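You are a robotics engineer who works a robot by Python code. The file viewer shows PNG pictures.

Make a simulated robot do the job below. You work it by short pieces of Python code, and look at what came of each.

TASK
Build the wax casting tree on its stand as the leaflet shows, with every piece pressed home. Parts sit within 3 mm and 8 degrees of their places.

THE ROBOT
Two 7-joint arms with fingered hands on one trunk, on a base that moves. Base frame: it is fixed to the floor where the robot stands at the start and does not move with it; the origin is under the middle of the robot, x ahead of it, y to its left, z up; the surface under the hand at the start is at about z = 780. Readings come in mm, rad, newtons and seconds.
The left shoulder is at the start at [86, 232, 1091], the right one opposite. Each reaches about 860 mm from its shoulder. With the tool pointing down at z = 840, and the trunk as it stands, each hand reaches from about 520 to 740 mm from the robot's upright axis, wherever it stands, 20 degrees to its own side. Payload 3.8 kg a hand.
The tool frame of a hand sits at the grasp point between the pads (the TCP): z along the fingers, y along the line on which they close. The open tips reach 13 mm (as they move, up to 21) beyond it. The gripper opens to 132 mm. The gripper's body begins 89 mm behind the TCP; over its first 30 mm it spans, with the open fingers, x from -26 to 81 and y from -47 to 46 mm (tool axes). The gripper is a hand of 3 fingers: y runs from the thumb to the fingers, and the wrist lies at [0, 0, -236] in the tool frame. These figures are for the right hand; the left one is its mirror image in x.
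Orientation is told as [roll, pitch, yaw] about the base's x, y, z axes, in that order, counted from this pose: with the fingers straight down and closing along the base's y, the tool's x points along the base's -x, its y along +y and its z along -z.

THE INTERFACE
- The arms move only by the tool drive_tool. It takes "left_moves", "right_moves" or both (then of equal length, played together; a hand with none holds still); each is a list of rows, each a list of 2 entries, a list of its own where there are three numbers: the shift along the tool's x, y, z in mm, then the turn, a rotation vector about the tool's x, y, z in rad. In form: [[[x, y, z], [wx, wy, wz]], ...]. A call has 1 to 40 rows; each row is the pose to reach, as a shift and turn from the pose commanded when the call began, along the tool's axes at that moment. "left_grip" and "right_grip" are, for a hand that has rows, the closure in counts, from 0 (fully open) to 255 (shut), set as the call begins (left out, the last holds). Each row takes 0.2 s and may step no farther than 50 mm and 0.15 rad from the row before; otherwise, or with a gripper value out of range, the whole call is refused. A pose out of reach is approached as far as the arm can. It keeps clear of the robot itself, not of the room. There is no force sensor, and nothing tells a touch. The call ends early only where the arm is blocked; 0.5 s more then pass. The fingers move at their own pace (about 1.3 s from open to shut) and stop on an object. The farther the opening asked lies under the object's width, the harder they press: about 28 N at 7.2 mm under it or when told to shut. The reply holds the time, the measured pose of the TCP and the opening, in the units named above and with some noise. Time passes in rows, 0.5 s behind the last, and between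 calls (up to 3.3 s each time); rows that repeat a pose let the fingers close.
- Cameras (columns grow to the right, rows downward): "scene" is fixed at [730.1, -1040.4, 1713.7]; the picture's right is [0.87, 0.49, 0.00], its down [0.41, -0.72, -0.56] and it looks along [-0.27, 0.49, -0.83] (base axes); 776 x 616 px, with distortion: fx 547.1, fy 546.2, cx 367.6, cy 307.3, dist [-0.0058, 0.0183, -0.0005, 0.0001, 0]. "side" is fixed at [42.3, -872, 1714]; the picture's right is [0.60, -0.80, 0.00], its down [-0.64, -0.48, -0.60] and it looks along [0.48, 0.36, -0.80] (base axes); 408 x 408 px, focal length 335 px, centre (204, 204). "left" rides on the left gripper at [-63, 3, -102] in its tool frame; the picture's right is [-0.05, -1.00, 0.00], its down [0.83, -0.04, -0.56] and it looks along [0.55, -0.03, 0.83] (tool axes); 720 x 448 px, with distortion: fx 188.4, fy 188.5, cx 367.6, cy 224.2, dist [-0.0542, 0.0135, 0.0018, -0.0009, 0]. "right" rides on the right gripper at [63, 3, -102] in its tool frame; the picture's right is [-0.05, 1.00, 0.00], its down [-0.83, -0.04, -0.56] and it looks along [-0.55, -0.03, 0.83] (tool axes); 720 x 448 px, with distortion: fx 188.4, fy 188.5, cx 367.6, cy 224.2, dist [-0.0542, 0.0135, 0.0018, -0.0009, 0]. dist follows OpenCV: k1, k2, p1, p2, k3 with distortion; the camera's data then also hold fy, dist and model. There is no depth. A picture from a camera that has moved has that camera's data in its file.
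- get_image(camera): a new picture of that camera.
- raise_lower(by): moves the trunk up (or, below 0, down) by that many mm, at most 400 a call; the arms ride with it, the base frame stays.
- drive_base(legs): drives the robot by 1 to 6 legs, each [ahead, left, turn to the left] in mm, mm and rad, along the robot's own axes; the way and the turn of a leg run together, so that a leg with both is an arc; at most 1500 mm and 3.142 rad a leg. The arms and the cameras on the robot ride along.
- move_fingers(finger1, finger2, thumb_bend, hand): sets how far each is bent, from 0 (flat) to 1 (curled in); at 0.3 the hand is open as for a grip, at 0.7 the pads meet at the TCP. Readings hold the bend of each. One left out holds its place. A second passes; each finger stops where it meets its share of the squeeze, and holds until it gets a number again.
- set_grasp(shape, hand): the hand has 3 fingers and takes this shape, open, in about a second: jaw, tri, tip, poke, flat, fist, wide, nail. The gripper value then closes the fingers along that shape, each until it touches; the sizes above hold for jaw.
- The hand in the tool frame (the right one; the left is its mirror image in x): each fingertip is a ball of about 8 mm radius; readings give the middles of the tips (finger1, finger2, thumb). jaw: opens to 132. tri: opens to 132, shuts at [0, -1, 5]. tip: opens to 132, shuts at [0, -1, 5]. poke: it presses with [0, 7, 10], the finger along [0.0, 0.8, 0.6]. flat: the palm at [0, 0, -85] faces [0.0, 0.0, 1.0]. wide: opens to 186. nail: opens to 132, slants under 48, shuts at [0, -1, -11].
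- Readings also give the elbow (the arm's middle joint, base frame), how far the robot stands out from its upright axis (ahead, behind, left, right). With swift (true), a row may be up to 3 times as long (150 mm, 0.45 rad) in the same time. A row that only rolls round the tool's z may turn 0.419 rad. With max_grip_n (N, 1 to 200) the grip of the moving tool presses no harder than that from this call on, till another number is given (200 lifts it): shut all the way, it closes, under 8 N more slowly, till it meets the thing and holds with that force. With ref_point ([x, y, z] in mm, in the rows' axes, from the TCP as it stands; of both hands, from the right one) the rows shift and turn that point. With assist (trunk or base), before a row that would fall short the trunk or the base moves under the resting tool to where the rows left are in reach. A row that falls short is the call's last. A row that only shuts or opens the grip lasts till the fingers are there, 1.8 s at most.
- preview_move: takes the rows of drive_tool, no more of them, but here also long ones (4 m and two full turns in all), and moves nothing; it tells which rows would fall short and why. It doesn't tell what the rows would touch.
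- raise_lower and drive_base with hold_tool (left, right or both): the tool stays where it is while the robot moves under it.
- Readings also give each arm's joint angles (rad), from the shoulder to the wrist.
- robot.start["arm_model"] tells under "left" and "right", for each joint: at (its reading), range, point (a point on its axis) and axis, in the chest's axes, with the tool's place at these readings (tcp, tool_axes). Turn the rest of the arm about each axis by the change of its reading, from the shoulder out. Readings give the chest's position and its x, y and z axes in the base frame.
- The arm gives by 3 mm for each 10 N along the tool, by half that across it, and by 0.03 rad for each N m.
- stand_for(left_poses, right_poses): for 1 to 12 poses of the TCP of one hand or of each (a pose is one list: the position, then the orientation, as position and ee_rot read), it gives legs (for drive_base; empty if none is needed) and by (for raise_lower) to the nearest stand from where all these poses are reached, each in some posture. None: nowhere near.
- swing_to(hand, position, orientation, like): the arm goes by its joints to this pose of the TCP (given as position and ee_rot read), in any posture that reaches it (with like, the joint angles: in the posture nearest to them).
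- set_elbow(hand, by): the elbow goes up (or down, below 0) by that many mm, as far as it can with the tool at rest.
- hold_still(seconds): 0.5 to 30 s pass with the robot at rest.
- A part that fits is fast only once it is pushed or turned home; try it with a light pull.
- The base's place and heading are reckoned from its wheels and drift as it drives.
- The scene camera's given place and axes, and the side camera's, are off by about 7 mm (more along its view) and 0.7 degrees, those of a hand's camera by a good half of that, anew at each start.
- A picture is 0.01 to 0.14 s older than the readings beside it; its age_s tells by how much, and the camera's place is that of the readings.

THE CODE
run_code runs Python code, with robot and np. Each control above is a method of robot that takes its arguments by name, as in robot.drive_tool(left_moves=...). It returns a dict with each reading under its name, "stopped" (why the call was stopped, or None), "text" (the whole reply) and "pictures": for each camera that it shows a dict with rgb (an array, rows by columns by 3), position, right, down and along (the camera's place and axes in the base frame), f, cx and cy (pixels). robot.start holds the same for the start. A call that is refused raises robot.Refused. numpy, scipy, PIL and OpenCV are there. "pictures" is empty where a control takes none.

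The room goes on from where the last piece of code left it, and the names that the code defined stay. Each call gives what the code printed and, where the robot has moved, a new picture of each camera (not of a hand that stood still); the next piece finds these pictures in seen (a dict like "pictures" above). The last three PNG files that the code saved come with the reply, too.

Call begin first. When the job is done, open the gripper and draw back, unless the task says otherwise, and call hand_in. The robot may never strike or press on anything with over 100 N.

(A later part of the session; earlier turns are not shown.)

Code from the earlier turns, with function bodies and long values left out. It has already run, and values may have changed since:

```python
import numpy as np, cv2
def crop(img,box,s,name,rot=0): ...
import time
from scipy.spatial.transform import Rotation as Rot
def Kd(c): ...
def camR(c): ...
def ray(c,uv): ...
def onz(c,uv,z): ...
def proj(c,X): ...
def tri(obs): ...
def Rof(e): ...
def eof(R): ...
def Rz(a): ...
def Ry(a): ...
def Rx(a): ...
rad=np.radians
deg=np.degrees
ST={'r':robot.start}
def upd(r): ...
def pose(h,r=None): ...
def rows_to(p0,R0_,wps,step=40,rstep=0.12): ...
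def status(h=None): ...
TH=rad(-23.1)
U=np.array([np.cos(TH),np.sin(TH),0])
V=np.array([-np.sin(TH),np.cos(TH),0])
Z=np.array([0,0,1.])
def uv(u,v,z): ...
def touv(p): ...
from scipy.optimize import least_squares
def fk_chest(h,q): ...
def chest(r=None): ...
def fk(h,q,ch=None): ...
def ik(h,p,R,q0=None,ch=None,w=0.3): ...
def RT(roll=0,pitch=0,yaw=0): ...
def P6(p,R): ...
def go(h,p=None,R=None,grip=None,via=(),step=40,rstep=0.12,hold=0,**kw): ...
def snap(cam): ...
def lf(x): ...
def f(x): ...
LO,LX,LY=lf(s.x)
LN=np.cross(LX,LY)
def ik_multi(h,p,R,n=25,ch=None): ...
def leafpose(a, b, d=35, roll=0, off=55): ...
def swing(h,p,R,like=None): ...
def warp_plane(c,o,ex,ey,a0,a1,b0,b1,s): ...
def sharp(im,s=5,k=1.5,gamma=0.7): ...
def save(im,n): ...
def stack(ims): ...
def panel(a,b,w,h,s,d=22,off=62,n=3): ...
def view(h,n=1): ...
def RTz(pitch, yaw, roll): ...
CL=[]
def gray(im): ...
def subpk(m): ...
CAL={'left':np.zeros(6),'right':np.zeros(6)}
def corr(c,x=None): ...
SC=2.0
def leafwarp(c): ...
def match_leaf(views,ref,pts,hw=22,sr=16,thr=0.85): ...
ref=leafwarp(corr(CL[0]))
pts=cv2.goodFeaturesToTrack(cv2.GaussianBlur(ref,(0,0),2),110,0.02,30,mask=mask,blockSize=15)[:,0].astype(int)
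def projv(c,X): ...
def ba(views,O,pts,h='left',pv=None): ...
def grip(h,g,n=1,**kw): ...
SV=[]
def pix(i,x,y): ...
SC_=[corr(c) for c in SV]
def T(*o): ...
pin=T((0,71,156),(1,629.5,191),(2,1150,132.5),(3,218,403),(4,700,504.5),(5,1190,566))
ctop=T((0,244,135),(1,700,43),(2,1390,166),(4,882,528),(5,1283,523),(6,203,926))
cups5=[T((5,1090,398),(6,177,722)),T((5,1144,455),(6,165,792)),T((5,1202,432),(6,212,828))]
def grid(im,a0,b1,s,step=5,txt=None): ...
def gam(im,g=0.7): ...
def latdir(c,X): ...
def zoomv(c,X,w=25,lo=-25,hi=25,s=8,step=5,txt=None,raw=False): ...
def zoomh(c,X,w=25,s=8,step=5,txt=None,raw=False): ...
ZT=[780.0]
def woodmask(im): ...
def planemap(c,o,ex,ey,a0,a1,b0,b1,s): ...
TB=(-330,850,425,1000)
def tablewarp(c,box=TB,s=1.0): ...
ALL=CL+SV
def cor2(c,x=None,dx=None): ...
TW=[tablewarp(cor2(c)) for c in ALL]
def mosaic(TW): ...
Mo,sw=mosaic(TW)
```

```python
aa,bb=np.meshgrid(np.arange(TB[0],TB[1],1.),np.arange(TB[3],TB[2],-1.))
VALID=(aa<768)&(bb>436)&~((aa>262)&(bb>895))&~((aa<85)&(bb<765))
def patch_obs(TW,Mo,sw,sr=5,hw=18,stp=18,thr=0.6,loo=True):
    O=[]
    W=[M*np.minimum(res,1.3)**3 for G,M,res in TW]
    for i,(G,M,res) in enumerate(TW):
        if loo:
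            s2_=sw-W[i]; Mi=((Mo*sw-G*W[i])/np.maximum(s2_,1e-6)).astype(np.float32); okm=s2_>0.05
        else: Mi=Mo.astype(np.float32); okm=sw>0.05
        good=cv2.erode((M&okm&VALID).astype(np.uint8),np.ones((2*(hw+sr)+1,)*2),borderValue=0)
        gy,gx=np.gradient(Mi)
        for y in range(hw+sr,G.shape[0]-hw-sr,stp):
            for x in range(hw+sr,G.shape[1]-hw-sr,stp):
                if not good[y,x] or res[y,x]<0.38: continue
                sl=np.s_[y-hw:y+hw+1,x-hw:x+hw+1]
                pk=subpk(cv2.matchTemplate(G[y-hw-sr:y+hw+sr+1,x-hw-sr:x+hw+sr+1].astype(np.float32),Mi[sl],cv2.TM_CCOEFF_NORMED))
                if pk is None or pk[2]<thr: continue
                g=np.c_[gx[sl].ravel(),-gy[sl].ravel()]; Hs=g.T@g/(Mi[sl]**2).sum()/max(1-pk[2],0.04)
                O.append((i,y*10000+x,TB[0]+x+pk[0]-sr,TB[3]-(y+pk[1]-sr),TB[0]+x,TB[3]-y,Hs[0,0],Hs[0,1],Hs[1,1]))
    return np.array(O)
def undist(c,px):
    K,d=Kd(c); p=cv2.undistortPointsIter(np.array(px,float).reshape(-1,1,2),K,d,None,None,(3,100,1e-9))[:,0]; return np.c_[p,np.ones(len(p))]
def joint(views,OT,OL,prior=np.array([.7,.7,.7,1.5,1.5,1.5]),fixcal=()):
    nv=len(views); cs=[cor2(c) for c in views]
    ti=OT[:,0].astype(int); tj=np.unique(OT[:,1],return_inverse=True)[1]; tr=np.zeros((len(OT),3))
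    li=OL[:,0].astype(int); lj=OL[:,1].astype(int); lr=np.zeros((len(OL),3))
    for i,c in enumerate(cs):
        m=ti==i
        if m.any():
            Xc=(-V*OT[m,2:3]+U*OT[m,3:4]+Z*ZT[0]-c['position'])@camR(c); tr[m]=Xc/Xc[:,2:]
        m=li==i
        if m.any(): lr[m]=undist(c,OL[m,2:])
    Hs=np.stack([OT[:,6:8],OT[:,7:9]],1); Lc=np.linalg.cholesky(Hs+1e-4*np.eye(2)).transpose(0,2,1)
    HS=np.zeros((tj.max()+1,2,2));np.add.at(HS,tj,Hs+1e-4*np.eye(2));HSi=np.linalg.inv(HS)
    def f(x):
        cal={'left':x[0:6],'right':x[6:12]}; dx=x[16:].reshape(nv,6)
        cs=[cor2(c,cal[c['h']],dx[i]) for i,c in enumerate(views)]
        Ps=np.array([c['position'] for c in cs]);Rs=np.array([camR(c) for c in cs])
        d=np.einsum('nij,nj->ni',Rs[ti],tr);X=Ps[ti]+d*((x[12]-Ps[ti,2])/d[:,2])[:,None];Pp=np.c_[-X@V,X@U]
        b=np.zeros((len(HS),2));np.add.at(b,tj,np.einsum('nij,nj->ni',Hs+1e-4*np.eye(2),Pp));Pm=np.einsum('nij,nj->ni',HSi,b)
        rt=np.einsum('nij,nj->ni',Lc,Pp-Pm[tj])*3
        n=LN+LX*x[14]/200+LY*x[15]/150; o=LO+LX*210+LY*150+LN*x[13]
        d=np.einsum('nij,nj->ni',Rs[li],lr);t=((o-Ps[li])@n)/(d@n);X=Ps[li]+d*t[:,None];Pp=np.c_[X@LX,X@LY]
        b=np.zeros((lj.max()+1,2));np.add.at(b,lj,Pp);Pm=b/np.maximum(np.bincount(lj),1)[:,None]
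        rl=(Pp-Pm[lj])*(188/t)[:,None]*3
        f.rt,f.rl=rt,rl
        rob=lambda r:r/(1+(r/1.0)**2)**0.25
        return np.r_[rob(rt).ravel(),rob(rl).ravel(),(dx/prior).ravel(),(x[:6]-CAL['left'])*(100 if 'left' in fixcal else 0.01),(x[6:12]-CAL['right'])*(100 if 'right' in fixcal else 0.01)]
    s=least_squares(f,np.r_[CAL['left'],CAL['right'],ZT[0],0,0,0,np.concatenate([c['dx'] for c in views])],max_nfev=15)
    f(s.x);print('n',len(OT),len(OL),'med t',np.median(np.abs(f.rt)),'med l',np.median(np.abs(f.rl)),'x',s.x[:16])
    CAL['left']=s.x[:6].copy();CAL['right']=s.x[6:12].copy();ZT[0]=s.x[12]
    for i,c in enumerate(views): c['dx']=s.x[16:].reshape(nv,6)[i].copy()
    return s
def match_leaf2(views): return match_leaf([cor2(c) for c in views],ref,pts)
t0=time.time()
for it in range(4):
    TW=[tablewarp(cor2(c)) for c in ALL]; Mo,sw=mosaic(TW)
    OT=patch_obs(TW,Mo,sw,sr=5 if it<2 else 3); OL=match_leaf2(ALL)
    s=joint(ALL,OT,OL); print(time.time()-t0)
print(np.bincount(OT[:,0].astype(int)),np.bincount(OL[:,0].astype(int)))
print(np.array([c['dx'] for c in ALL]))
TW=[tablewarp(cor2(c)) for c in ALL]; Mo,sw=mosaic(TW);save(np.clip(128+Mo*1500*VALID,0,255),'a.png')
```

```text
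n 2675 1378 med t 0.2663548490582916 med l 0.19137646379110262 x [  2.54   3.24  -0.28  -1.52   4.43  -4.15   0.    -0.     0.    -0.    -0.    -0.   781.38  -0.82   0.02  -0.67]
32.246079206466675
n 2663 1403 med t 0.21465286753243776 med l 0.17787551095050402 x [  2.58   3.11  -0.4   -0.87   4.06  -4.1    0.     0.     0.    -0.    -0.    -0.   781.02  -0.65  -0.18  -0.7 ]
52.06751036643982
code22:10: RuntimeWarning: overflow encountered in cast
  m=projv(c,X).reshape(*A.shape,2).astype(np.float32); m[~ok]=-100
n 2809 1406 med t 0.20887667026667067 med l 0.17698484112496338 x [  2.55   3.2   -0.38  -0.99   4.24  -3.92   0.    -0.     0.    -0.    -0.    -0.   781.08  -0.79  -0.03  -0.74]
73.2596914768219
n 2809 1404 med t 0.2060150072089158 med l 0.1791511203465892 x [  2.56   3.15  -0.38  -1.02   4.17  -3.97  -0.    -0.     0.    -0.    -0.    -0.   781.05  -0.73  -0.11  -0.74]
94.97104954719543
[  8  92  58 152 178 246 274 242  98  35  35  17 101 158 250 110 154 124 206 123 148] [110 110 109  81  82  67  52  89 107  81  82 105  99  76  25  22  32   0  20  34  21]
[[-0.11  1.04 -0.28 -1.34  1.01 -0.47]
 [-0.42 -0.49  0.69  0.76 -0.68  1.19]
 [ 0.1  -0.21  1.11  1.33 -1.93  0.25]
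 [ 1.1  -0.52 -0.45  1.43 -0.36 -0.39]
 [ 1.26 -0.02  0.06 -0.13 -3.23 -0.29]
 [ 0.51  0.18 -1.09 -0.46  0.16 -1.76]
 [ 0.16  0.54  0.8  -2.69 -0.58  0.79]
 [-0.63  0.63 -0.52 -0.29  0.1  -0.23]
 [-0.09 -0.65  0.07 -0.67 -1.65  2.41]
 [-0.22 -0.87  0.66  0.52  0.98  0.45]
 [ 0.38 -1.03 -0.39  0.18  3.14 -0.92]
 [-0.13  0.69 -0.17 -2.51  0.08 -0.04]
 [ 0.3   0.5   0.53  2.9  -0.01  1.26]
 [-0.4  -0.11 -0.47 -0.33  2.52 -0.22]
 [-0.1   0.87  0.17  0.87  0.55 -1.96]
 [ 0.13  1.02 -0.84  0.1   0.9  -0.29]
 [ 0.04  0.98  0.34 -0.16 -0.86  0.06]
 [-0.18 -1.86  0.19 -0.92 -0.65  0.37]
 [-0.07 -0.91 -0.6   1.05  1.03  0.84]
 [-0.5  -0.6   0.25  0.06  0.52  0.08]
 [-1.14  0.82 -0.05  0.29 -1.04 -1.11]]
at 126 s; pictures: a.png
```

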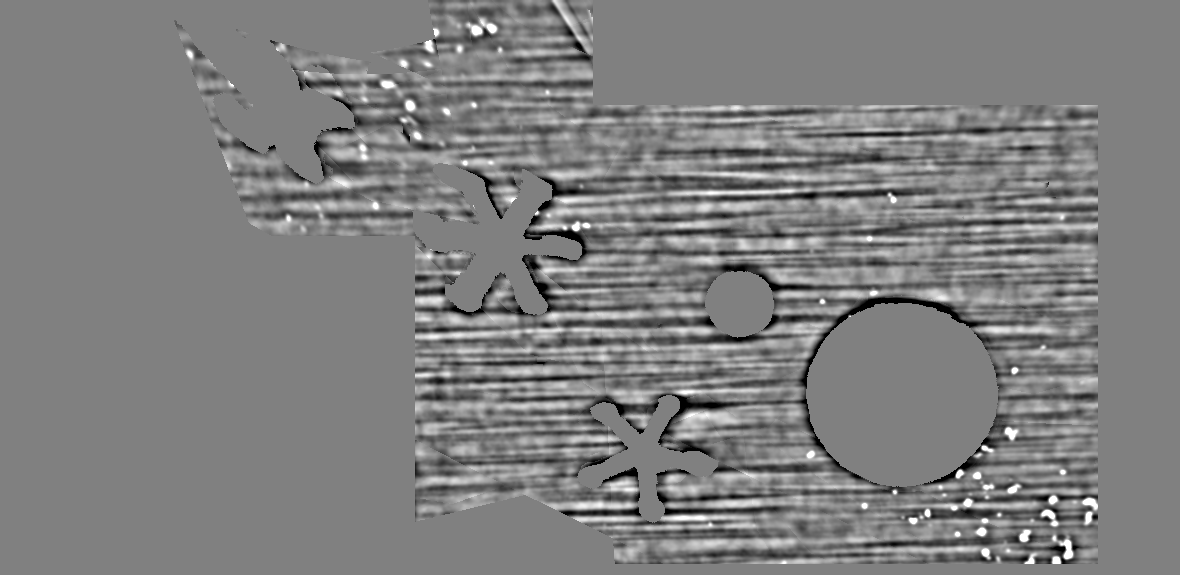

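```python
import warnings; warnings.filterwarnings('ignore')
_corr0=corr
WD=np.zeros(3)   # reckoned -> map: rotation WD[2] about WC, then shift WD[:2]
WC=uv(600,-400,0)
def w2m(p,wd=None):
    wd=WD if wd is None else wd; return Rz(wd[2])@(np.array(p,float)-WC)+WC+np.array([wd[0],wd[1],0])
def m2w(p): return Rz(-WD[2])@(np.array(p,float)-WC-np.array([WD[0],WD[1],0]))+WC
def corr(c,x=None):
    if 'h' not in c: return c
    if x is None: x=CAL[c['h']]+c.get('dx',0)
    d=_corr0(c,x); wd=c.get('wd')
    if wd is not None:
        d['position']=w2m(d['position'],wd)
        for k in('right','down','along'): d[k]=Rz(wd[2])@d[k]
    return d
def view(h,n=1):
    c=dict(snap(h))
    if n>1:
        ims=[c['rgb'].astype(np.float32)]+[snap(h)['rgb'].astype(np.float32) for i in range(n-1)]
        c['rgb']=np.clip(np.mean(ims,0)+.5,0,255).astype(np.uint8)
    c['h']=h; c['tcp']=pose(h); c['q']=np.array(ST['r'][h+'_joint angles']); c['tips']=np.array(ST['r'][h+'_fingertips']); c['base']=np.array(ST['r']['robot x, y, heading'])
    c['dx']=np.zeros(6); c['wd']=WD.copy(); c['open']=ST['r'][h+'_opening']
    return c
MAP={'M':Mo.copy(),'sw':sw.copy()}
# leaflet map: mean rectified picture and plane from the joint fit
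n_=LN+LX*s.x[14]/200+LY*s.x[15]/150; n_/=np.linalg.norm(n_); o_=LO+LX*210+LY*150+LN*s.x[13]
LX=LX-n_*(LX@n_);LX/=np.linalg.norm(LX);LY=np.cross(n_,LX);LN=n_;LO=o_-LX*210-LY*150
ref=leafwarp(corr(CL[0]))
def register(c,sr=4,its=2,prior=np.array([.8,.8,.8,1.6,1.6,1.6]),verbose=True):
    for it in range(its):
        cc=corr(c); OT=patch_obs([tablewarp(cc)],MAP['M'],MAP['sw'],sr=sr if it==0 else 3,hw=15,stp=15,loo=False)
        OL=match_leaf([cc],ref,pts)
        if len(OT)+len(OL)<6: 
            if verbose: print('register: too few'); 
            return c
        if len(OT):
            px=projv(cc,-V*OT[:,2:3]+U*OT[:,3:4]+Z*ZT[0]); tr=undist(cc,px)
            Lc=np.linalg.cholesky(np.stack([OT[:,6:8],OT[:,7:9]],1)+1e-4*np.eye(2)).transpose(0,2,1)
        if len(OL):
            j=OL[:,1].astype(int); XL=LO+LX*(-20+pts[j,0:1]/SC)+LY*(320-pts[j,1:2]/SC)
        def f(dx):
            k=corr(c,CAL[c['h']]+dx); r=[]
            if len(OT):
                d=tr@camR(k).T;X=k['position']+d*((ZT[0]-k['position'][2])/d[:,2])[:,None]
                r.append(np.einsum('nij,nj->ni',Lc,np.c_[-X@V,X@U]-OT[:,4:6]).ravel()*3)
            if len(OL): r.append((projv(k,XL)-OL[:,2:]).ravel()*2.5)
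            r=np.concatenate(r); f.r=r
            return np.r_[r/(1+r**2)**0.25,dx/prior]
        s_=least_squares(f,c['dx']); c['dx']=s_.x
    sd=np.sqrt(np.diag(np.linalg.inv(s_.jac.T@s_.jac))); c['sd']=sd
    if verbose: print('reg',c['h'],len(OT),len(OL),'med %.2f'%np.median(np.abs(f.r)),'dx',s_.x,'sd %.2f'%np.linalg.norm(sd[:3]))
    return c
t0=time.time()
for i in (1,3):
    c=dict(SV[i]);print(c['dx']);c['dx']=np.zeros(6);register(c)
print(time.time()-t0)
SC_=[corr(c) for c in SV]
def T(*o): 
    X,e=tri([(SC_[i],pix(i,x,y)) for i,x,y in o]); print(touv(X),np.array(e).ravel()); return X
pin=T((0,71,156),(1,629.5,191),(2,1150,132.5),(3,218,403),(4,700,504.5),(5,1190,566))
ctop=T((0,244,135),(1,700,43),(2,1390,166),(4,882,528),(5,1283,523),(6,203,926))
s5=T((5,1137,420),(6,202,783))
cups5=[T((5,1090,398),(6,177,722)),T((5,1144,455),(6,165,792)),T((5,1202,432),(6,212,828))]
save(np.vstack([np.hstack([zoomh(SV[i],pin,14,12) for i in (0,2,3,4)]),np.hstack([zoomh(SV[i],ctop,14,12) for i in (0,1,2,4)]),np.hstack([zoomh(SV[i],X,14,12) for X in (s5,cups5[0]) for i in (5,6)])]),'a.png')
```

```text
[ 0.13  1.02 -0.84  0.1   0.9  -0.29]
reg left 187 22 med 0.28 dx [ 0.09  1.1  -0.78  0.42  1.3  -0.53] sd 0.10
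[-0.18 -1.86  0.19 -0.92 -0.65  0.37]
reg left 203 0 med 0.25 dx [-0.2  -1.88  0.18 -1.   -0.67  0.44] sd 0.10
3.6887171268463135
[ 607.8  -568.04  803.56] [ 0.6  0.   0.4  0.9 -0.2 -0.2  0.2 -1.2 -0.  -0.1 -0.3 -0.1]
[ 696.61 -408.6   843.47] [ 0.7 -0.4  1.1 -3.6 -0.3 -0.1 -0.   0.5  0.1 -0.2 -1.5  0.2]
[ 549.33 -309.26  870.22] [ 0.4  0.6  0.2 -0.5]
[ 492.32 -319.03  787.86] [-0.7 -1.  -0.3  0.9]
[ 538.79 -365.19  797.45] [-0.2 -0.2 -0.1  0.2]
[ 596.15 -337.67  802.81] [-0. -0. -0.  0.]
at 126 s; pictures: a.png
```

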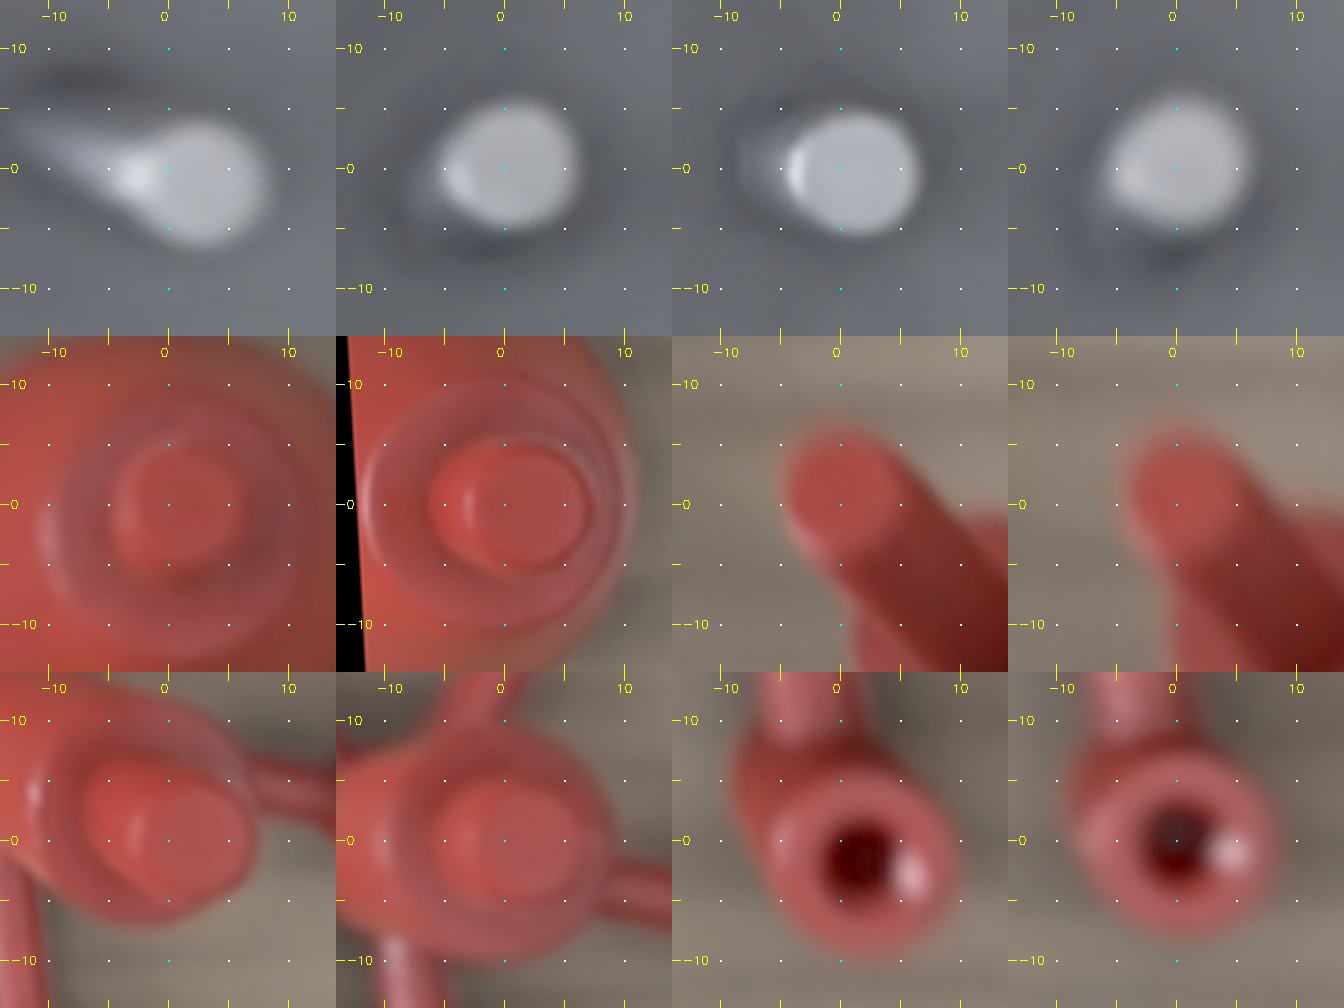

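```python
from scipy.ndimage import gaussian_filter, gaussian_filter1d
FE={'red':(1,-.5,-.5),'green':(-1,1,0),'blue':(-1,0,1),'yellow':(.5,.5,-1),'gray':(.33,.34,.33),'dark':(-.33,-.34,-.33),'R':(1,0,0)}
def feat(im,f): return im.astype(np.float32)@np.array(FE[f] if isinstance(f,str) else f,np.float32)
def edge1(p,i0,i1,sign):
    g=sign*np.gradient(p); i0=max(i0,1);i1=min(i1,len(p)-2); k=i0+np.argmax(g[i0:i1+1])
    if k in(i0,i1): return np.nan,0
    lo=k
    while lo>0 and g[lo-1]>0.6*g[k] and k-lo<15: lo-=1
    hi=k
    while hi<len(g)-1 and g[hi+1]>0.6*g[k] and hi-k<15: hi+=1
    w=g[lo:hi+1]-0.6*g[k]; return (np.arange(lo,hi+1)*w).sum()/w.sum(),g[k]
def sil(c,X,z0,z1,r,f='red',sr=2.5,dz=1.0,r1=None):
    # rows: z, centre, half width, weakest edge strength
    c=corr(c); e,d=latdir(c,X); s=10; w=max(r,r1 or 0)+sr+4
    im=warp_plane(c,np.array([X[0],X[1],0.]),e,Z,-w,w,z0-1e-6,z1,s); F=gaussian_filter(feat(im,f),(4,2)); out=[]
    for k in range(0,len(F),int(dz*s)):
        z=z1-k/s; rr=r if r1 is None else r+(r1-r)*(z-z0)/(z1-z0)
        a,ga=edge1(F[k],int((w-rr-sr)*s),int((w-rr+sr)*s),1); b,gb=edge1(F[k],int((w+rr-sr)*s),int((w+rr+sr)*s),-1)
        if np.isfinite(a+b): out.append((z,(a+b)/2/s-w,(b-a)/2/s,min(ga,gb)*s))
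    return np.array(out).reshape(-1,4),e
def axisfit(items,X,zref,tilt=True,verbose=True):
    # items: (sil rows,e); returns point at zref and slope (per z) in base axes
    A=[];b=[]
    for o,e in items:
        if len(o)==0: continue
        if verbose:
            pf=np.polyfit(o[:,0]-zref,o[:,1],1) if len(o)>2 else [0,o[0,1]]
            print('  e=(%.2f,%.2f) n%d mean %.2f off %.2f slope %.1fdeg sd %.2f r %.2f g%.0f'%(e@U,e@V,len(o),np.median(o[:,1]),pf[1],deg(pf[0]),np.std(o[:,1]-np.polyval(pf,o[:,0]-zref)),np.median(o[:,2]),np.median(o[:,3])))
        for z,m,_,_ in o: A.append([e[0],e[1],e[0]*(z-zref),e[1]*(z-zref)]);b.append(m)
    A=np.array(A);b=np.array(b); n=4 if tilt else 2
    s_=least_squares(lambda x:A[:,:n]@x-b,np.zeros(n),loss='soft_l1',f_scale=0.15); x=np.r_[s_.x,0,0]
    Pp=np.array([X[0]+x[0],X[1]+x[1],zref]); sl=np.array([x[2],x[3],0])
    if verbose: print('axis',touv(Pp),'tilt deg',deg(touv(sl)[:2]),'res %.2f'%np.median(np.abs(s_.fun)))
    return Pp,sl
def ring(c,X,ri=3.1,ro=7.3,sr=5,kind='cup'):
    s=6;w=ro+1+sr; im=zoomh(c,X,w,s,raw=True); n=int((ro+1)*s); yy,xx=np.mgrid[-n:n+1,-n:n+1]/s; rr=np.hypot(xx,yy)
    if kind=='cup':
        Tm=gaussian_filter((rr>ri).astype(np.float32),3); mask=(rr<ro-1.3).astype(np.float32); F=feat(im,'R')
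    else:
        Tm=gaussian_filter((rr<ri).astype(np.float32),3); mask=(rr<ro).astype(np.float32); F=feat(im,kind)
    m=np.nan_to_num(cv2.matchTemplate(F,Tm,cv2.TM_CCOEFF_NORMED,mask=mask),nan=-1,posinf=-1,neginf=-1); pk=subpk(m)
    if pk is None: return None,0
    return X-V*((pk[0]+n)/s-w)+U*(w-(pk[1]+n)/s),pk[2]
def ring3(cs,X,thr=0.7,its=2,z=None,verbose=True,**k):
    for it in range(its):
        ob=[];qs=[]
        for c in cs:
            Y,q=ring(c,X,**k); qs.append(q)
            if q>thr: cc=corr(c);ob.append((cc,projv(cc,Y[None])[0]))
        if len(ob)==0 or (len(ob)<2 and z is None): 
            if verbose: print('ring: too few',np.array(qs)); 
            return None
        if z is None: X,e=tri(ob)
        else:
            Ys=np.array([onz(c,p_,z) for c,p_ in ob]);X=np.median(Ys,0);e=[touv(y-X)[:2] for y in Ys]
    if verbose: print('ring',touv(X),'q',np.array(qs),'e',np.array(e).ravel())
    return X
pin=ring3(SV[:5],pin,ri=5,ro=7,kind='gray')
coneP,_=axisfit([sil(SV[i],ctop,795,822,24,r1=14) for i in (2,4,5,6)]+[sil(c,ctop,795,822,24,r1=14) for c in (CL[-1],CL[-2])][:0],ctop,810)
c5=uv(549.3,-309.5,797)
for k in range(5):
    a=rad(-171+72*k); ring3([SV[5],SV[6],SV[1],CL[6]],c5+57*(U*np.cos(a)+V*np.sin(a)),sr=7)
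```

```text
ring [ 607.55 -567.73  806.05] q [0.8  0.58 0.95 0.93 0.95] e [ 0.1  0.1 -0.1  0.1 -0.2 -0.4 -0.   0. ]
  e=(0.68,-0.74) n27 mean 0.76 off 0.76 slope -0.2deg sd 0.03 r 19.97 g14
  e=(0.63,-0.77) n21 mean 0.79 off 0.76 slope -0.2deg sd 0.09 r 19.78 g12
  e=(-0.75,-0.66) n18 mean 0.99 off 1.02 slope 0.0deg sd 0.13 r 20.11 g12
  e=(-0.66,-0.75) n19 mean 0.85 off 0.84 slope -0.3deg sd 0.16 r 21.15 g10
axis [ 696.44 -409.75  810.  ] tilt deg [0.1  0.35] res 0.06
ring [ 495.14 -317.29  799.69] q [0.94 0.95 0.   0.  ] e [-0.2 -0.3 -0.1  0.3]
ring [ 538.46 -364.71  799.69] q [0.95 0.92 0.   0.  ] e [-0.1 -0.1 -0.   0.1]
ring [ 596.32 -337.81  799.73] q [0.94 0.93 0.   0.  ] e [-0.1 -0.1 -0.   0.1]
ring: too few [0.32 0.96 0.   0.  ]
ring: too few [0.   0.97 0.   0.  ]
at 126 s; pictures: none, as the robot has not moved
```

```python
CAMT={'left':np.array([-63,3,-102.]),'right':np.array([63,3,-102.])}
def campose(h,cam,R): return cam-R@CAMT[h],R
for cam,pi,ya in [((440,-620,880),40,65),((440,-640,880),30,60),((450,-660,880),25,30),((470,-700,880),40,0),((440,-620,900),15,65)]:
    p,R=campose('right',uv(*cam),RTz(pi,ya,0))
    print(cam,pi,ya,'tcp',touv(p),'wrist',touv(p-236*R[:,2]))
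    for o in ik_multi('right',p,R,10)[:3]: print('    ',o[0],round(o[1],2),touv(o[2]))
status()
```

```text
(440, -620, 880) 40 65 tcp [ 490.82 -518.11  842.36] wrist [ 426.71 -655.59 1023.15]
     [ 1.36  0.74 -0.95  2.38 -2.29  1.35  2.2 ] 0.13 [ 459.91 -938.25  930.78]
     [ 1.61  0.86 -1.21  2.39  0.85 -1.14 -0.75] 0.12 [ 484.88 -948.62 1006.8 ]
(440, -640, 880) 30 60 tcp [ 495.38 -550.08  823.17] wrist [ 436.38 -652.27 1027.55]
     [ 1.53  0.82 -1.1   2.35 -2.17  1.37  2.34] 0.16 [ 479.45 -944.88  982.39]
     [ 1.75  0.89 -1.34  2.36  0.99 -1.18 -0.66] 0.15 [ 493.72 -945.25 1047.03]
(450, -660, 880) 25 30 tcp [ 538.28 -612.5   814.18] wrist [ 451.9  -662.36 1028.07]
     [ 1.88  0.96 -1.48  2.33  1.   -1.29 -0.18] 0.18 [ 492.19 -953.   1086.1 ]
     [ 2.45  0.84 -2.11  2.33 -2.16  0.82 -2.98] 0.02 [ 484.42 -884.26 1226.3 ]
(470, -700, 880) 40 0 tcp [ 583.83 -703.    842.36] wrist [ 432.13 -703.   1023.15]
     [ 0.73 -0.25 -0.13  2.42  2.67  1.95  1.55] 0.06 [ 266.97 -709.26  773.94]
     [ 2.24  1.04 -1.95  2.46 -2.4   1.34 -2.59] 0.06 [ 476.24 -955.49 1177.37]
     [ 1.23  0.86 -0.81  2.44 -2.62  1.91  2.96] 0.04 [ 428.74 -985.11  924.25]
(440, -620, 900) 15 65 tcp [ 479.59 -542.19  817.78] wrist [ 453.78 -597.55 1045.74]
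     [ 1.96  0.75 -1.45  2.2   1.32 -1.23 -0.78] 0.31 [ 515.34 -886.66 1091.67]
left [ 430.6 -521.   919.7] rot deg [  0.11   0.   127.14] open 184.3 q [ 1.81  1.42 -1.11  1.89  1.75 -1.64 -1.18] elb [ 327.2 -240.8 1129.8]
right [    5.4 -1050.6  1091.5] rot deg [ -0.06  -0.06 -22.75] open 132.0 q [-1.03  1.81  2.16  2.01 -1.    2.01  2.3 ] elb [ -250.2 -1116.6  1187.4]
t 125.8 base [-124.9, -577.8, -0.394] chest [-87.1, -592.2, 1077.7] trunk [-375.0, 106.0] out [555.0, 280.0, 554.0, 617.0]
at 126 s; pictures: none, as the robot has not moved
```

```python
def chest_at(u,v,hd,dz=0):
    Rb=Rz(TH+rad(hd)); return uv(u,v,0)+Rb@np.array([41,0,1075+dz]),Rb@Ry(rad(26.7))
qL=[1.86,0.8,-1.17,1.69,1.67,-1.22,-1.88];qR=[1.75,0.89,-1.34,2.36,0.99,-1.18,-0.66]
t0=time.time()
for bu,bv,hd in [(110,-580,0),(40,-580,0),(40,-500,0),(110,-480,0),(40,-420,0),(110,-400,0),(110,-300,-15),(150,-300,-15)]:
    ch=chest_at(bu,bv,hd); out=[]
    for u in [(607,-635,890),(665,-601,890),(549,-535,890),(607,-612,1035)]:
        q,e,mg=ik('left',uv(*u),RTz(25,-90,180),qL,ch); out.append('%.2f/%.2f'%(mg,q[3]) if e<1 else 'X%d'%e)
    out.append('|')
    for cam in [(440,-630,880),(440,-630,1020)]:
        p,R=campose('right',uv(*cam),RTz(30,60,0)); q,e,mg=ik('right',p,R,qR,ch); out.append('%.2f/%.2f'%(mg,q[3]) if e<1 else 'X%d'%e)
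    out.append('|')
    for u in [(505,-10,830),(715,255,830),(505,255,830)]:
        q,e,mg=ik('left',uv(*u),RTz(25,90,180),qL,ch); out.append('%.2f/%.2f'%(mg,q[3]) if e<1 else 'X%d'%e)
    print(bu,bv,hd,out)
print(time.time()-t0)
```

```text
110 -580 0 ['0.77/1.71', '0.71/1.50', '0.43/2.08', '0.56/1.62', '|', '0.18/2.33', '0.20/2.31', '|', 'X310', 'X95', 'X51']
40 -580 0 ['0.70/1.38', '0.63/1.10', '0.71/1.80', '0.50/1.28', '|', '0.40/2.11', '0.42/2.09', '|', 'X335', 'X123', 'X60']
40 -500 0 ['0.70/1.17', '0.63/0.87', '0.76/1.69', '0.50/1.08', '|', '0.29/2.23', '0.31/2.20', '|', 'X297', 'X90', 'X30']
110 -480 0 ['0.77/1.46', '0.72/1.28', '0.57/1.94', '0.57/1.39', '|', '0.03/2.48', '0.06/2.46', '|', 'X264', 'X56', 'X17']
40 -420 0 ['0.58/0.81', '0.21/0.24', '0.76/1.52', '0.49/0.71', '|', '0.24/2.27', '0.27/2.25', '|', 'X263', 'X60', 'X1']
110 -400 0 ['0.65/1.16', '0.67/0.98', '0.76/1.75', '0.56/1.10', '|', '0.02/2.49', '0.04/2.47', '|', 'X231', 'X26', 'X356']
110 -300 -15 ['0.71/1.08', '0.74/0.97', '0.79/1.72', '0.57/1.04', '|', '0.27/2.24', '0.30/2.21', '|', 'X195', '0.14/1.33', 'X289']
150 -300 -15 ['0.74/1.24', '0.77/1.18', '0.68/1.84', '0.59/1.21', '|', '0.14/2.37', '0.17/2.34', '|', 'X185', '0.22/1.52', 'X275']
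8.293699741363525
at 126 s; pictures: none, as the robot has not moved
```

```python
def base_uv():
    b=ST['r']['robot x, y, heading']; p=w2m([b[0],b[1],0]); return p@U,p@V,deg(b[2]+WD[2]-TH)
def drive_to(u,v,hd=0,first='both'):
    b=ST['r']['robot x, y, heading']; d=Rz(-b[2])@(m2w(uv(u,v,0))-np.array([b[0],b[1],0])); dh=TH+rad(hd)-WD[2]-b[2]
    legs=[[float(d[0]),float(d[1]),0.]]
    if abs(dh)>rad(1.0): legs.append([0.,0.,float(dh)])
    upd(robot.drive_base(legs=legs)); print('base',np.array(base_uv()))
go('left',uv(640,-400,980),RTz(10,-60,180))
drive_to(40,-540)
c=view('left'); register(c,sr=8,its=3,prior=np.array([5,5,5,10,10,10.]))
cc=corr(c);c0=corr(c,CAL['left']);print(touv(cc['position']-c0['position']),1000*Rot.from_matrix(camR(cc)@camR(c0).T).as_rotvec())
planR=[((620,-700,960),15,30,0),((660,-680,930),25,10,0),((700,-640,960),40,0,0),((680,-660,940),30,20,50),((640,-620,900),15,50,60),((600,-600,880),20,60,0),((520,-560,870),30,60,0),((560,-620,900),10,60,-40),((640,-640,940),30,40,-60),((700,-640,960),45,10,-80),((720,-600,930),50,20,-20),((680,-700,920),35,30,90)]
q=qR
for u,pi,ya,ro in planR:
    q,e,mg=ik('right',uv(*u),RTz(pi,ya,ro),q); print(q,round(e,2),round(mg,2),touv(fk('right',q)[2][3]))
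```

```text
base [  40.61 -534.63    0.24]
reg left 255 40 med 0.38 dx [-0.23 -0.03  0.71  0.74  2.89 -0.11] sd 0.14
[ 0.06 -0.52 -0.53] [ 1.1  -1.85  2.06]
[ 2.08  1.2  -1.32  1.7   1.69 -1.41 -1.1 ] 0.0 0.6 [ 379.4  -961.76 1160.05]
[ 2.01  1.12 -1.33  1.75  1.39 -1.31 -0.62] 0.0 0.7 [ 395.68 -946.06 1138.66]
[ 2.06  1.   -1.35  1.75  1.08 -1.33 -0.27] 0.0 0.68 [ 416.18 -908.36 1141.27]
[ 1.95  1.11 -1.24  1.71  1.35 -1.23  0.07] 0.0 0.77 [ 398.57 -945.34 1124.92]
[ 1.99  0.97 -1.31  1.54  1.64 -1.33 -0.37] 0.0 0.68 [ 420.78 -905.59 1120.41]
[ 1.88  1.02 -1.25  1.74  1.59 -1.23 -1.46] 0.0 0.77 [ 410.75 -929.44 1099.1 ]
[ 1.76  1.08 -1.18  2.13  1.33 -1.09 -1.11] 0.0 0.38 [ 396.06 -954.32 1074.77]
[ 2.02  1.05 -1.34  1.81  1.7  -1.37 -2.1 ] 0.0 0.63 [ 409.   -924.68 1135.42]
[ 1.9   1.17 -1.18  1.81  1.49 -1.16 -2.19] 0.0 0.7 [ 385.76 -965.04 1119.51]
[ 1.98  1.08 -1.31  1.84  0.99 -1.19 -1.78] 0.0 0.67 [ 403.05 -937.26 1128.21]
[ 1.77  0.98 -1.14  1.78  0.83 -1.08 -0.91] 0.0 0.74 [ 412.27 -927.07 1067.14]
[ 1.74  1.24 -1.09  1.78  1.35 -1.08  0.49] 0.0 0.73 [ 365.94 -992.15 1093.76]
at 129 s; pictures: scene, right, left, side
```

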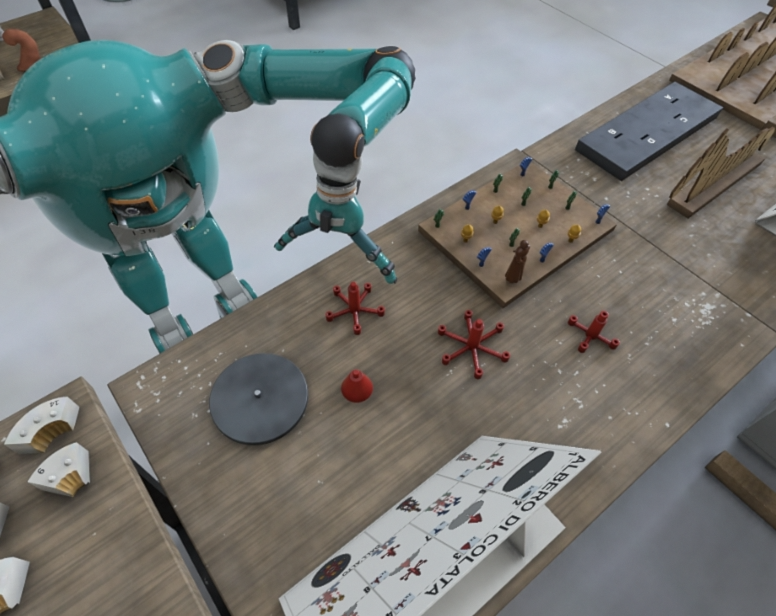

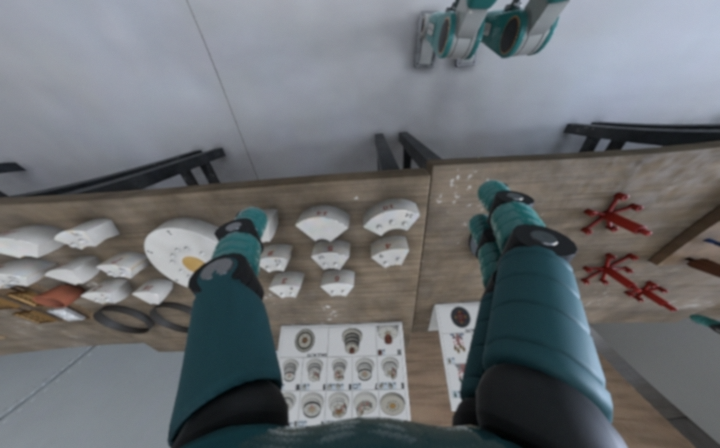

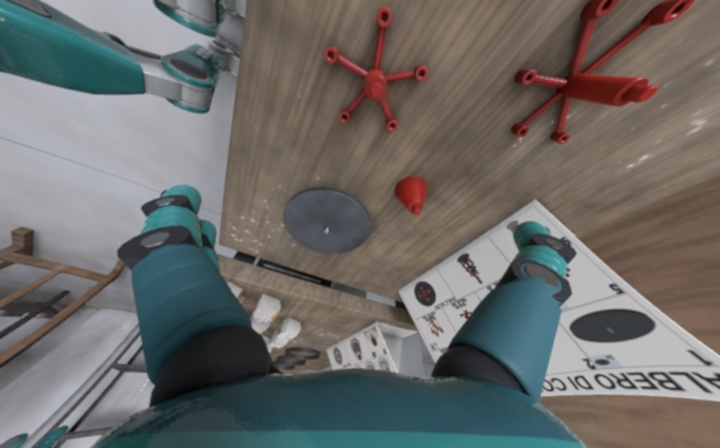

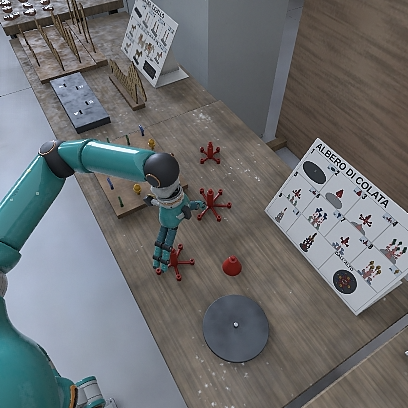

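```python
go('left',uv(600,-250,1000),RTz(10,-40,180))
p,R=uv(520,-820,1090),RTz(20,20,0); q,e,mg=ik('right',p,R,[2.08,1.2,-1.32,1.7,1.69,-1.41,-1.1]);print(q,e,mg)
try:
    swing('right',p,R,q)
except robot.Refused as ex: print('refused',ex)
status('right')
```

```text
[ 2.16  1.66 -1.07  1.96  1.89 -1.64 -1.04] 0.0027010746237443265 0.37101066915808056
right [ 156.9 -958.1 1090.1] rot deg [  0.11 -19.94  -3.15] open 132.1 q [ 2.1   1.65 -0.98  1.95  1.88 -1.67 -1.03] elb [ -170.1 -1070.2  1185.9]
t 136.6 base [-172.5, -507.5, -0.399] chest [-138.6, -526.9, 1074.7] trunk [-377.0, 104.0] out [641.0, 280.0, 543.0, 578.0]
at 137 s; pictures: scene, right, left, side
```

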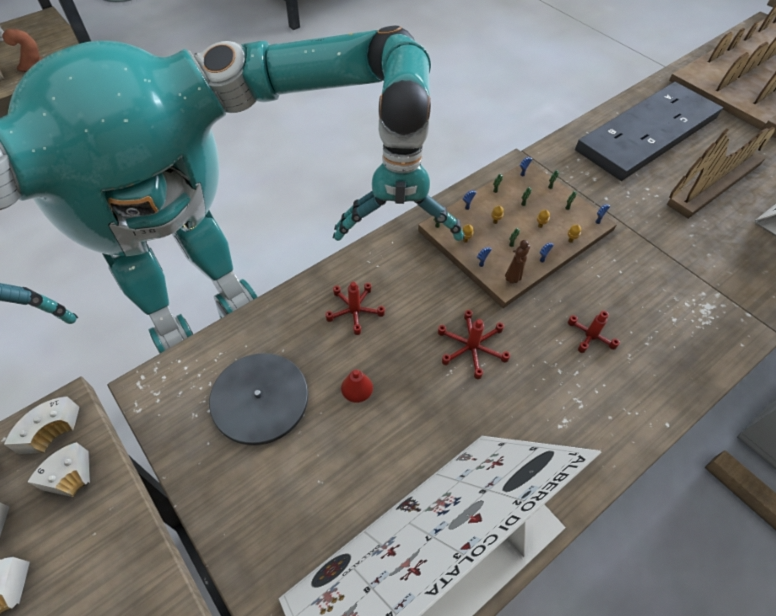

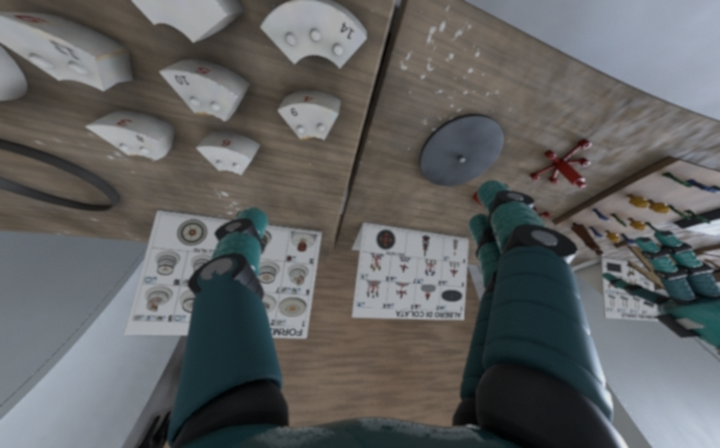

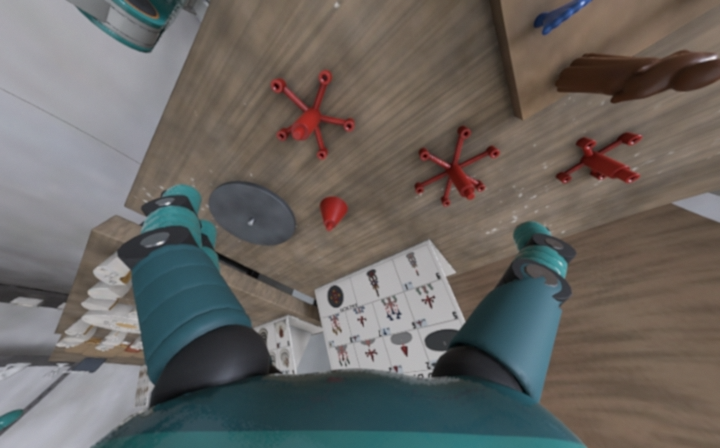

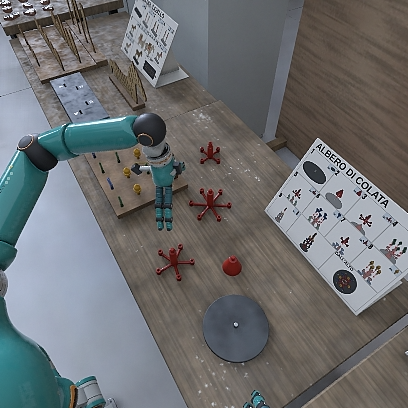

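```python
CR=[]
grip('right',215)
for u,pi,ya,ro in planR:
    go('right',uv(*u),RTz(pi,ya,ro),hold=2); CR.append(view('right',2))
for c in CR: register(c,sr=8,its=3,prior=np.array([5,5,5,10,10,10.]))
save(np.vstack([np.hstack([cv2.resize(c['rgb'],(360,224),interpolation=cv2.INTER_AREA) for c in CR[i:i+4]]) for i in range(0,12,4)]),'a.png')
```

```text
reg right 117 96 med 0.31 dx [-0.81  1.06  6.63 -1.67 -0.8  -0.73] sd 0.19
reg right 122 55 med 0.30 dx [-1.    1.14  7.25  0.44 -1.27  0.28] sd 0.28
reg right 224 55 med 0.28 dx [-1.54  1.81  7.27  0.4  -0.28 -0.81] sd 0.27
reg right 206 60 med 0.30 dx [ 0.7   1.61  7.65 -0.4  -0.72 -1.18] sd 0.20
reg right 92 41 med 0.25 dx [-0.09  1.56  6.01  0.85 -1.36 -0.29] sd 0.17
reg right 147 47 med 0.30 dx [-1.22  0.55  6.9   0.75 -2.17 -1.99] sd 0.14
reg right 46 47 med 0.36 dx [-2.29  0.11  6.76 -0.78 -2.07 -1.73] sd 0.25
reg right 174 25 med 0.32 dx [-0.65 -0.71  6.69  1.94 -1.62 -0.63] sd 0.12
reg right 159 94 med 0.34 dx [-1.59 -0.51  7.36  1.5  -1.63 -3.42] sd 0.13
reg right 151 66 med 0.34 dx [-1.46 -0.94  7.13  2.66 -2.48 -2.26] sd 0.22
reg right 152 65 med 0.32 dx [-2.54  1.    6.82  0.78  0.33 -0.12] sd 0.28
reg right 186 75 med 0.28 dx [ 0.64 -0.23  7.41 -0.84  0.42 -0.47] sd 0.15
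at 161 s; pictures: scene, right, side, a.png
```

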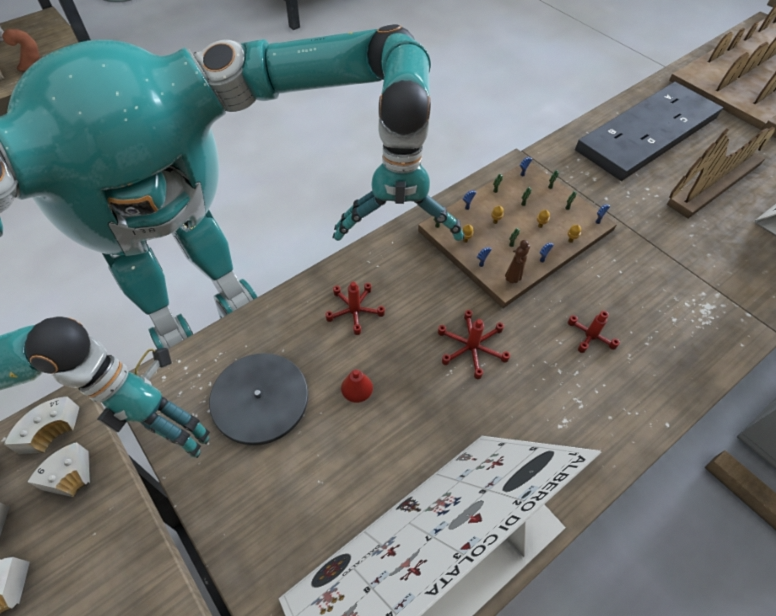

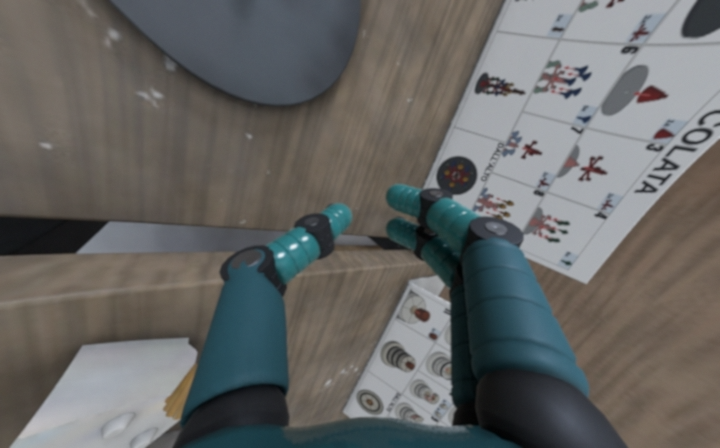

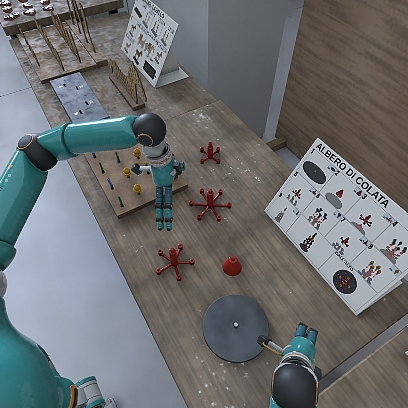

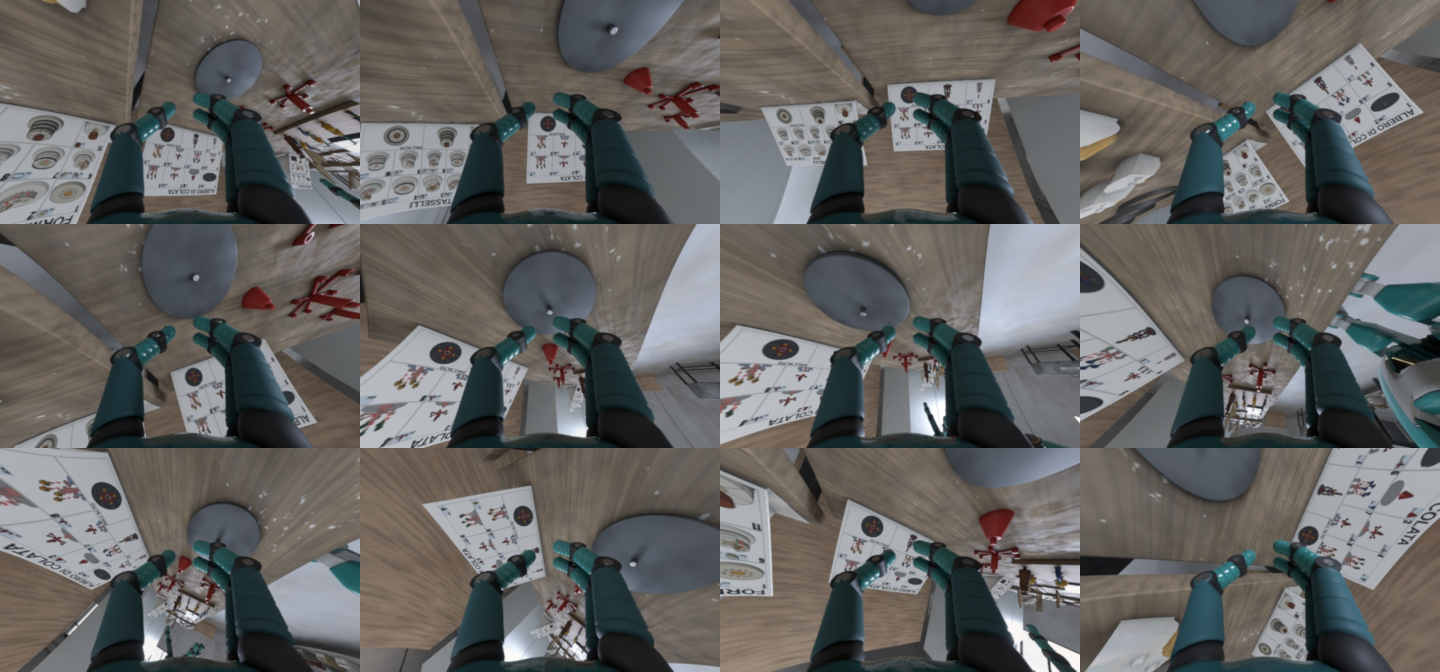

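```python
CAL['right']=np.mean([c['dx'] for c in CR],0)
for c in CR: c['dx']=c['dx']-CAL['right']
print(CAL)
MNT={}
for h,cs in(('left',CL+SV),('right',CR)):
    Rm=Rot.from_matrix([c['tcp'][1].T@camR(c) for c in cs]).mean().as_matrix(); pm=np.mean([c['tcp'][1].T@(c['position']-c['tcp'][0]) for c in cs],0)
    print(h,pm); MNT[h]=(CAMT[h],Rm)
def ttcp(c):
    k=corr(c,c['dx']); pm,Rm=MNT[c['h']]; R=camR(k)@Rm.T; return k['position']-R@pm,R
def mpose(h):
    p,R=pose(h); return w2m(p),Rz(WD[2])@R
def gom(h,p=None,R=None,via=(),**k):
    return go(h,None if p is None else m2w(p),None if R is None else Rz(-WD[2])@R,via=[(m2w(a),Rz(-WD[2])@b) for a,b in via],**k)
def mv(h,d=(0,0,0),rv=(0,0,0),step=10,rstep=0.05,hold=1,ref=None,**k):
    # relative move in map axes from the commanded pose; ref: map point to turn about
    p,R=mpose(h); d=np.array(d,float); rv=np.array(rv,float)
    n=int(max(1,np.ceil(np.linalg.norm(d)/step),np.ceil(np.linalg.norm(rv)/rstep))); rows=[]
    for i in range(1,n+1):
        dd=d*i/n; r_=rv*i/n
        if ref is not None: dd=dd+Rot.from_rotvec(r_).apply(p-ref)-(p-ref)
        rows.append([(R.T@dd).tolist(),(R.T@r_).tolist()])
    a={h+'_moves':rows+[rows[-1]]*hold}
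    if 'grip' in k: a[h+'_grip']=int(k.pop('grip'))
    return upd(robot.drive_tool(**a,**k))
def look(h,n=2,**k):
    c=view(h,n); register(c,**k); p,R=ttcp(c); c['T']=(p,R); return c
def rerr(R,Rt): return deg(touv(Rot.from_matrix(Rt@R.T).as_rotvec()))
def settle(h,p,R,tol=0.3,its=3,**k):
    for i in range(its):
        c=look(h,verbose=False,**k); pt,Rt=c['T']; e=p-pt; er=Rot.from_matrix(R@Rt.T).as_rotvec()
        print(' settle',h,'err',touv(e),'deg',deg(touv(er)),'sd %.2f'%np.linalg.norm(c.get('sd',np.ones(3)*9)[:3]))
        if (np.linalg.norm(e)<tol and np.linalg.norm(er)<0.006) or i==its-1: break
        mv(h,e,er,hold=2)
    return c
def obs_pose(u=410,v=-620,z=880,pi=35,ya=65): return campose('right',uv(u,v,z),RTz(pi,ya,0))
p,R=obs_pose(); print(touv(p),ik('right',p,R))
gom('right',p,R,via=[(uv(500,-640,930),RTz(35,55,0))],hold=2)
upd(robot.set_grasp(shape='jaw',hand='left')); grip('left',110)
RV=RTz(0,-90,180)
gom('left',coneP*[1,1,0]+Z*880,RV,hold=2)
cR=look('right'); cL=settle('left',coneP*[1,1,0]+Z*880-U*0,RV); status()
```

```text
{'left': array([ 2.56,  3.15, -0.38, -1.02,  4.17, -3.97]), 'right': array([-0.99,  0.54,  6.99,  0.47, -1.14, -1.11])}
left [ -62.36    2.82 -102.14]
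right [  63.61    3.9  -101.45]
[ 459.25 -521.47  832.58] (array([ 1.6 ,  0.98, -1.18,  2.29,  1.05, -1.07, -0.98]), np.float64(0.003746170981518434), np.float64(0.22353941328160776))
  short by [ 2.16 -2.56 -1.18] 0.32369714422358226 
reg right 17 52 med 0.32 dx [-1.3  -0.6   1.16 -0.58  1.88 -1.17] sd 0.36
 settle left err [-0.99 -1.21 -2.19] deg [0.16 0.24 0.32] sd 0.11
 settle left err [0.77 0.48 0.31] deg [-0.15 -0.15 -0.25] sd 0.10
 settle left err [-0.21  0.15  0.61] deg [0.07 0.09 0.16] sd 0.11
left [ 479.2 -649.6  878.6] rot deg [ 0.    0.   66.81] open 74.5 q [ 1.95  0.67 -1.18  0.92  1.51 -1.66 -2.48] elb [ 309.9 -402.9 1091.7]
right [ 220.  -662.5  831.7] rot deg [ -0.06 -34.95  41.71] open 22.2 q [ 1.33  0.85 -0.87  2.27  1.02 -1.31 -1.14] elb [  -21.1 -1005.3   947.4]
t 172.5 base [-172.5, -507.5, -0.399] chest [-138.8, -527.1, 1079.7] trunk [-377.0, 104.0] out [733.0, 280.0, 356.0, 465.0]
at 172 s; pictures: scene, right, left, side
```

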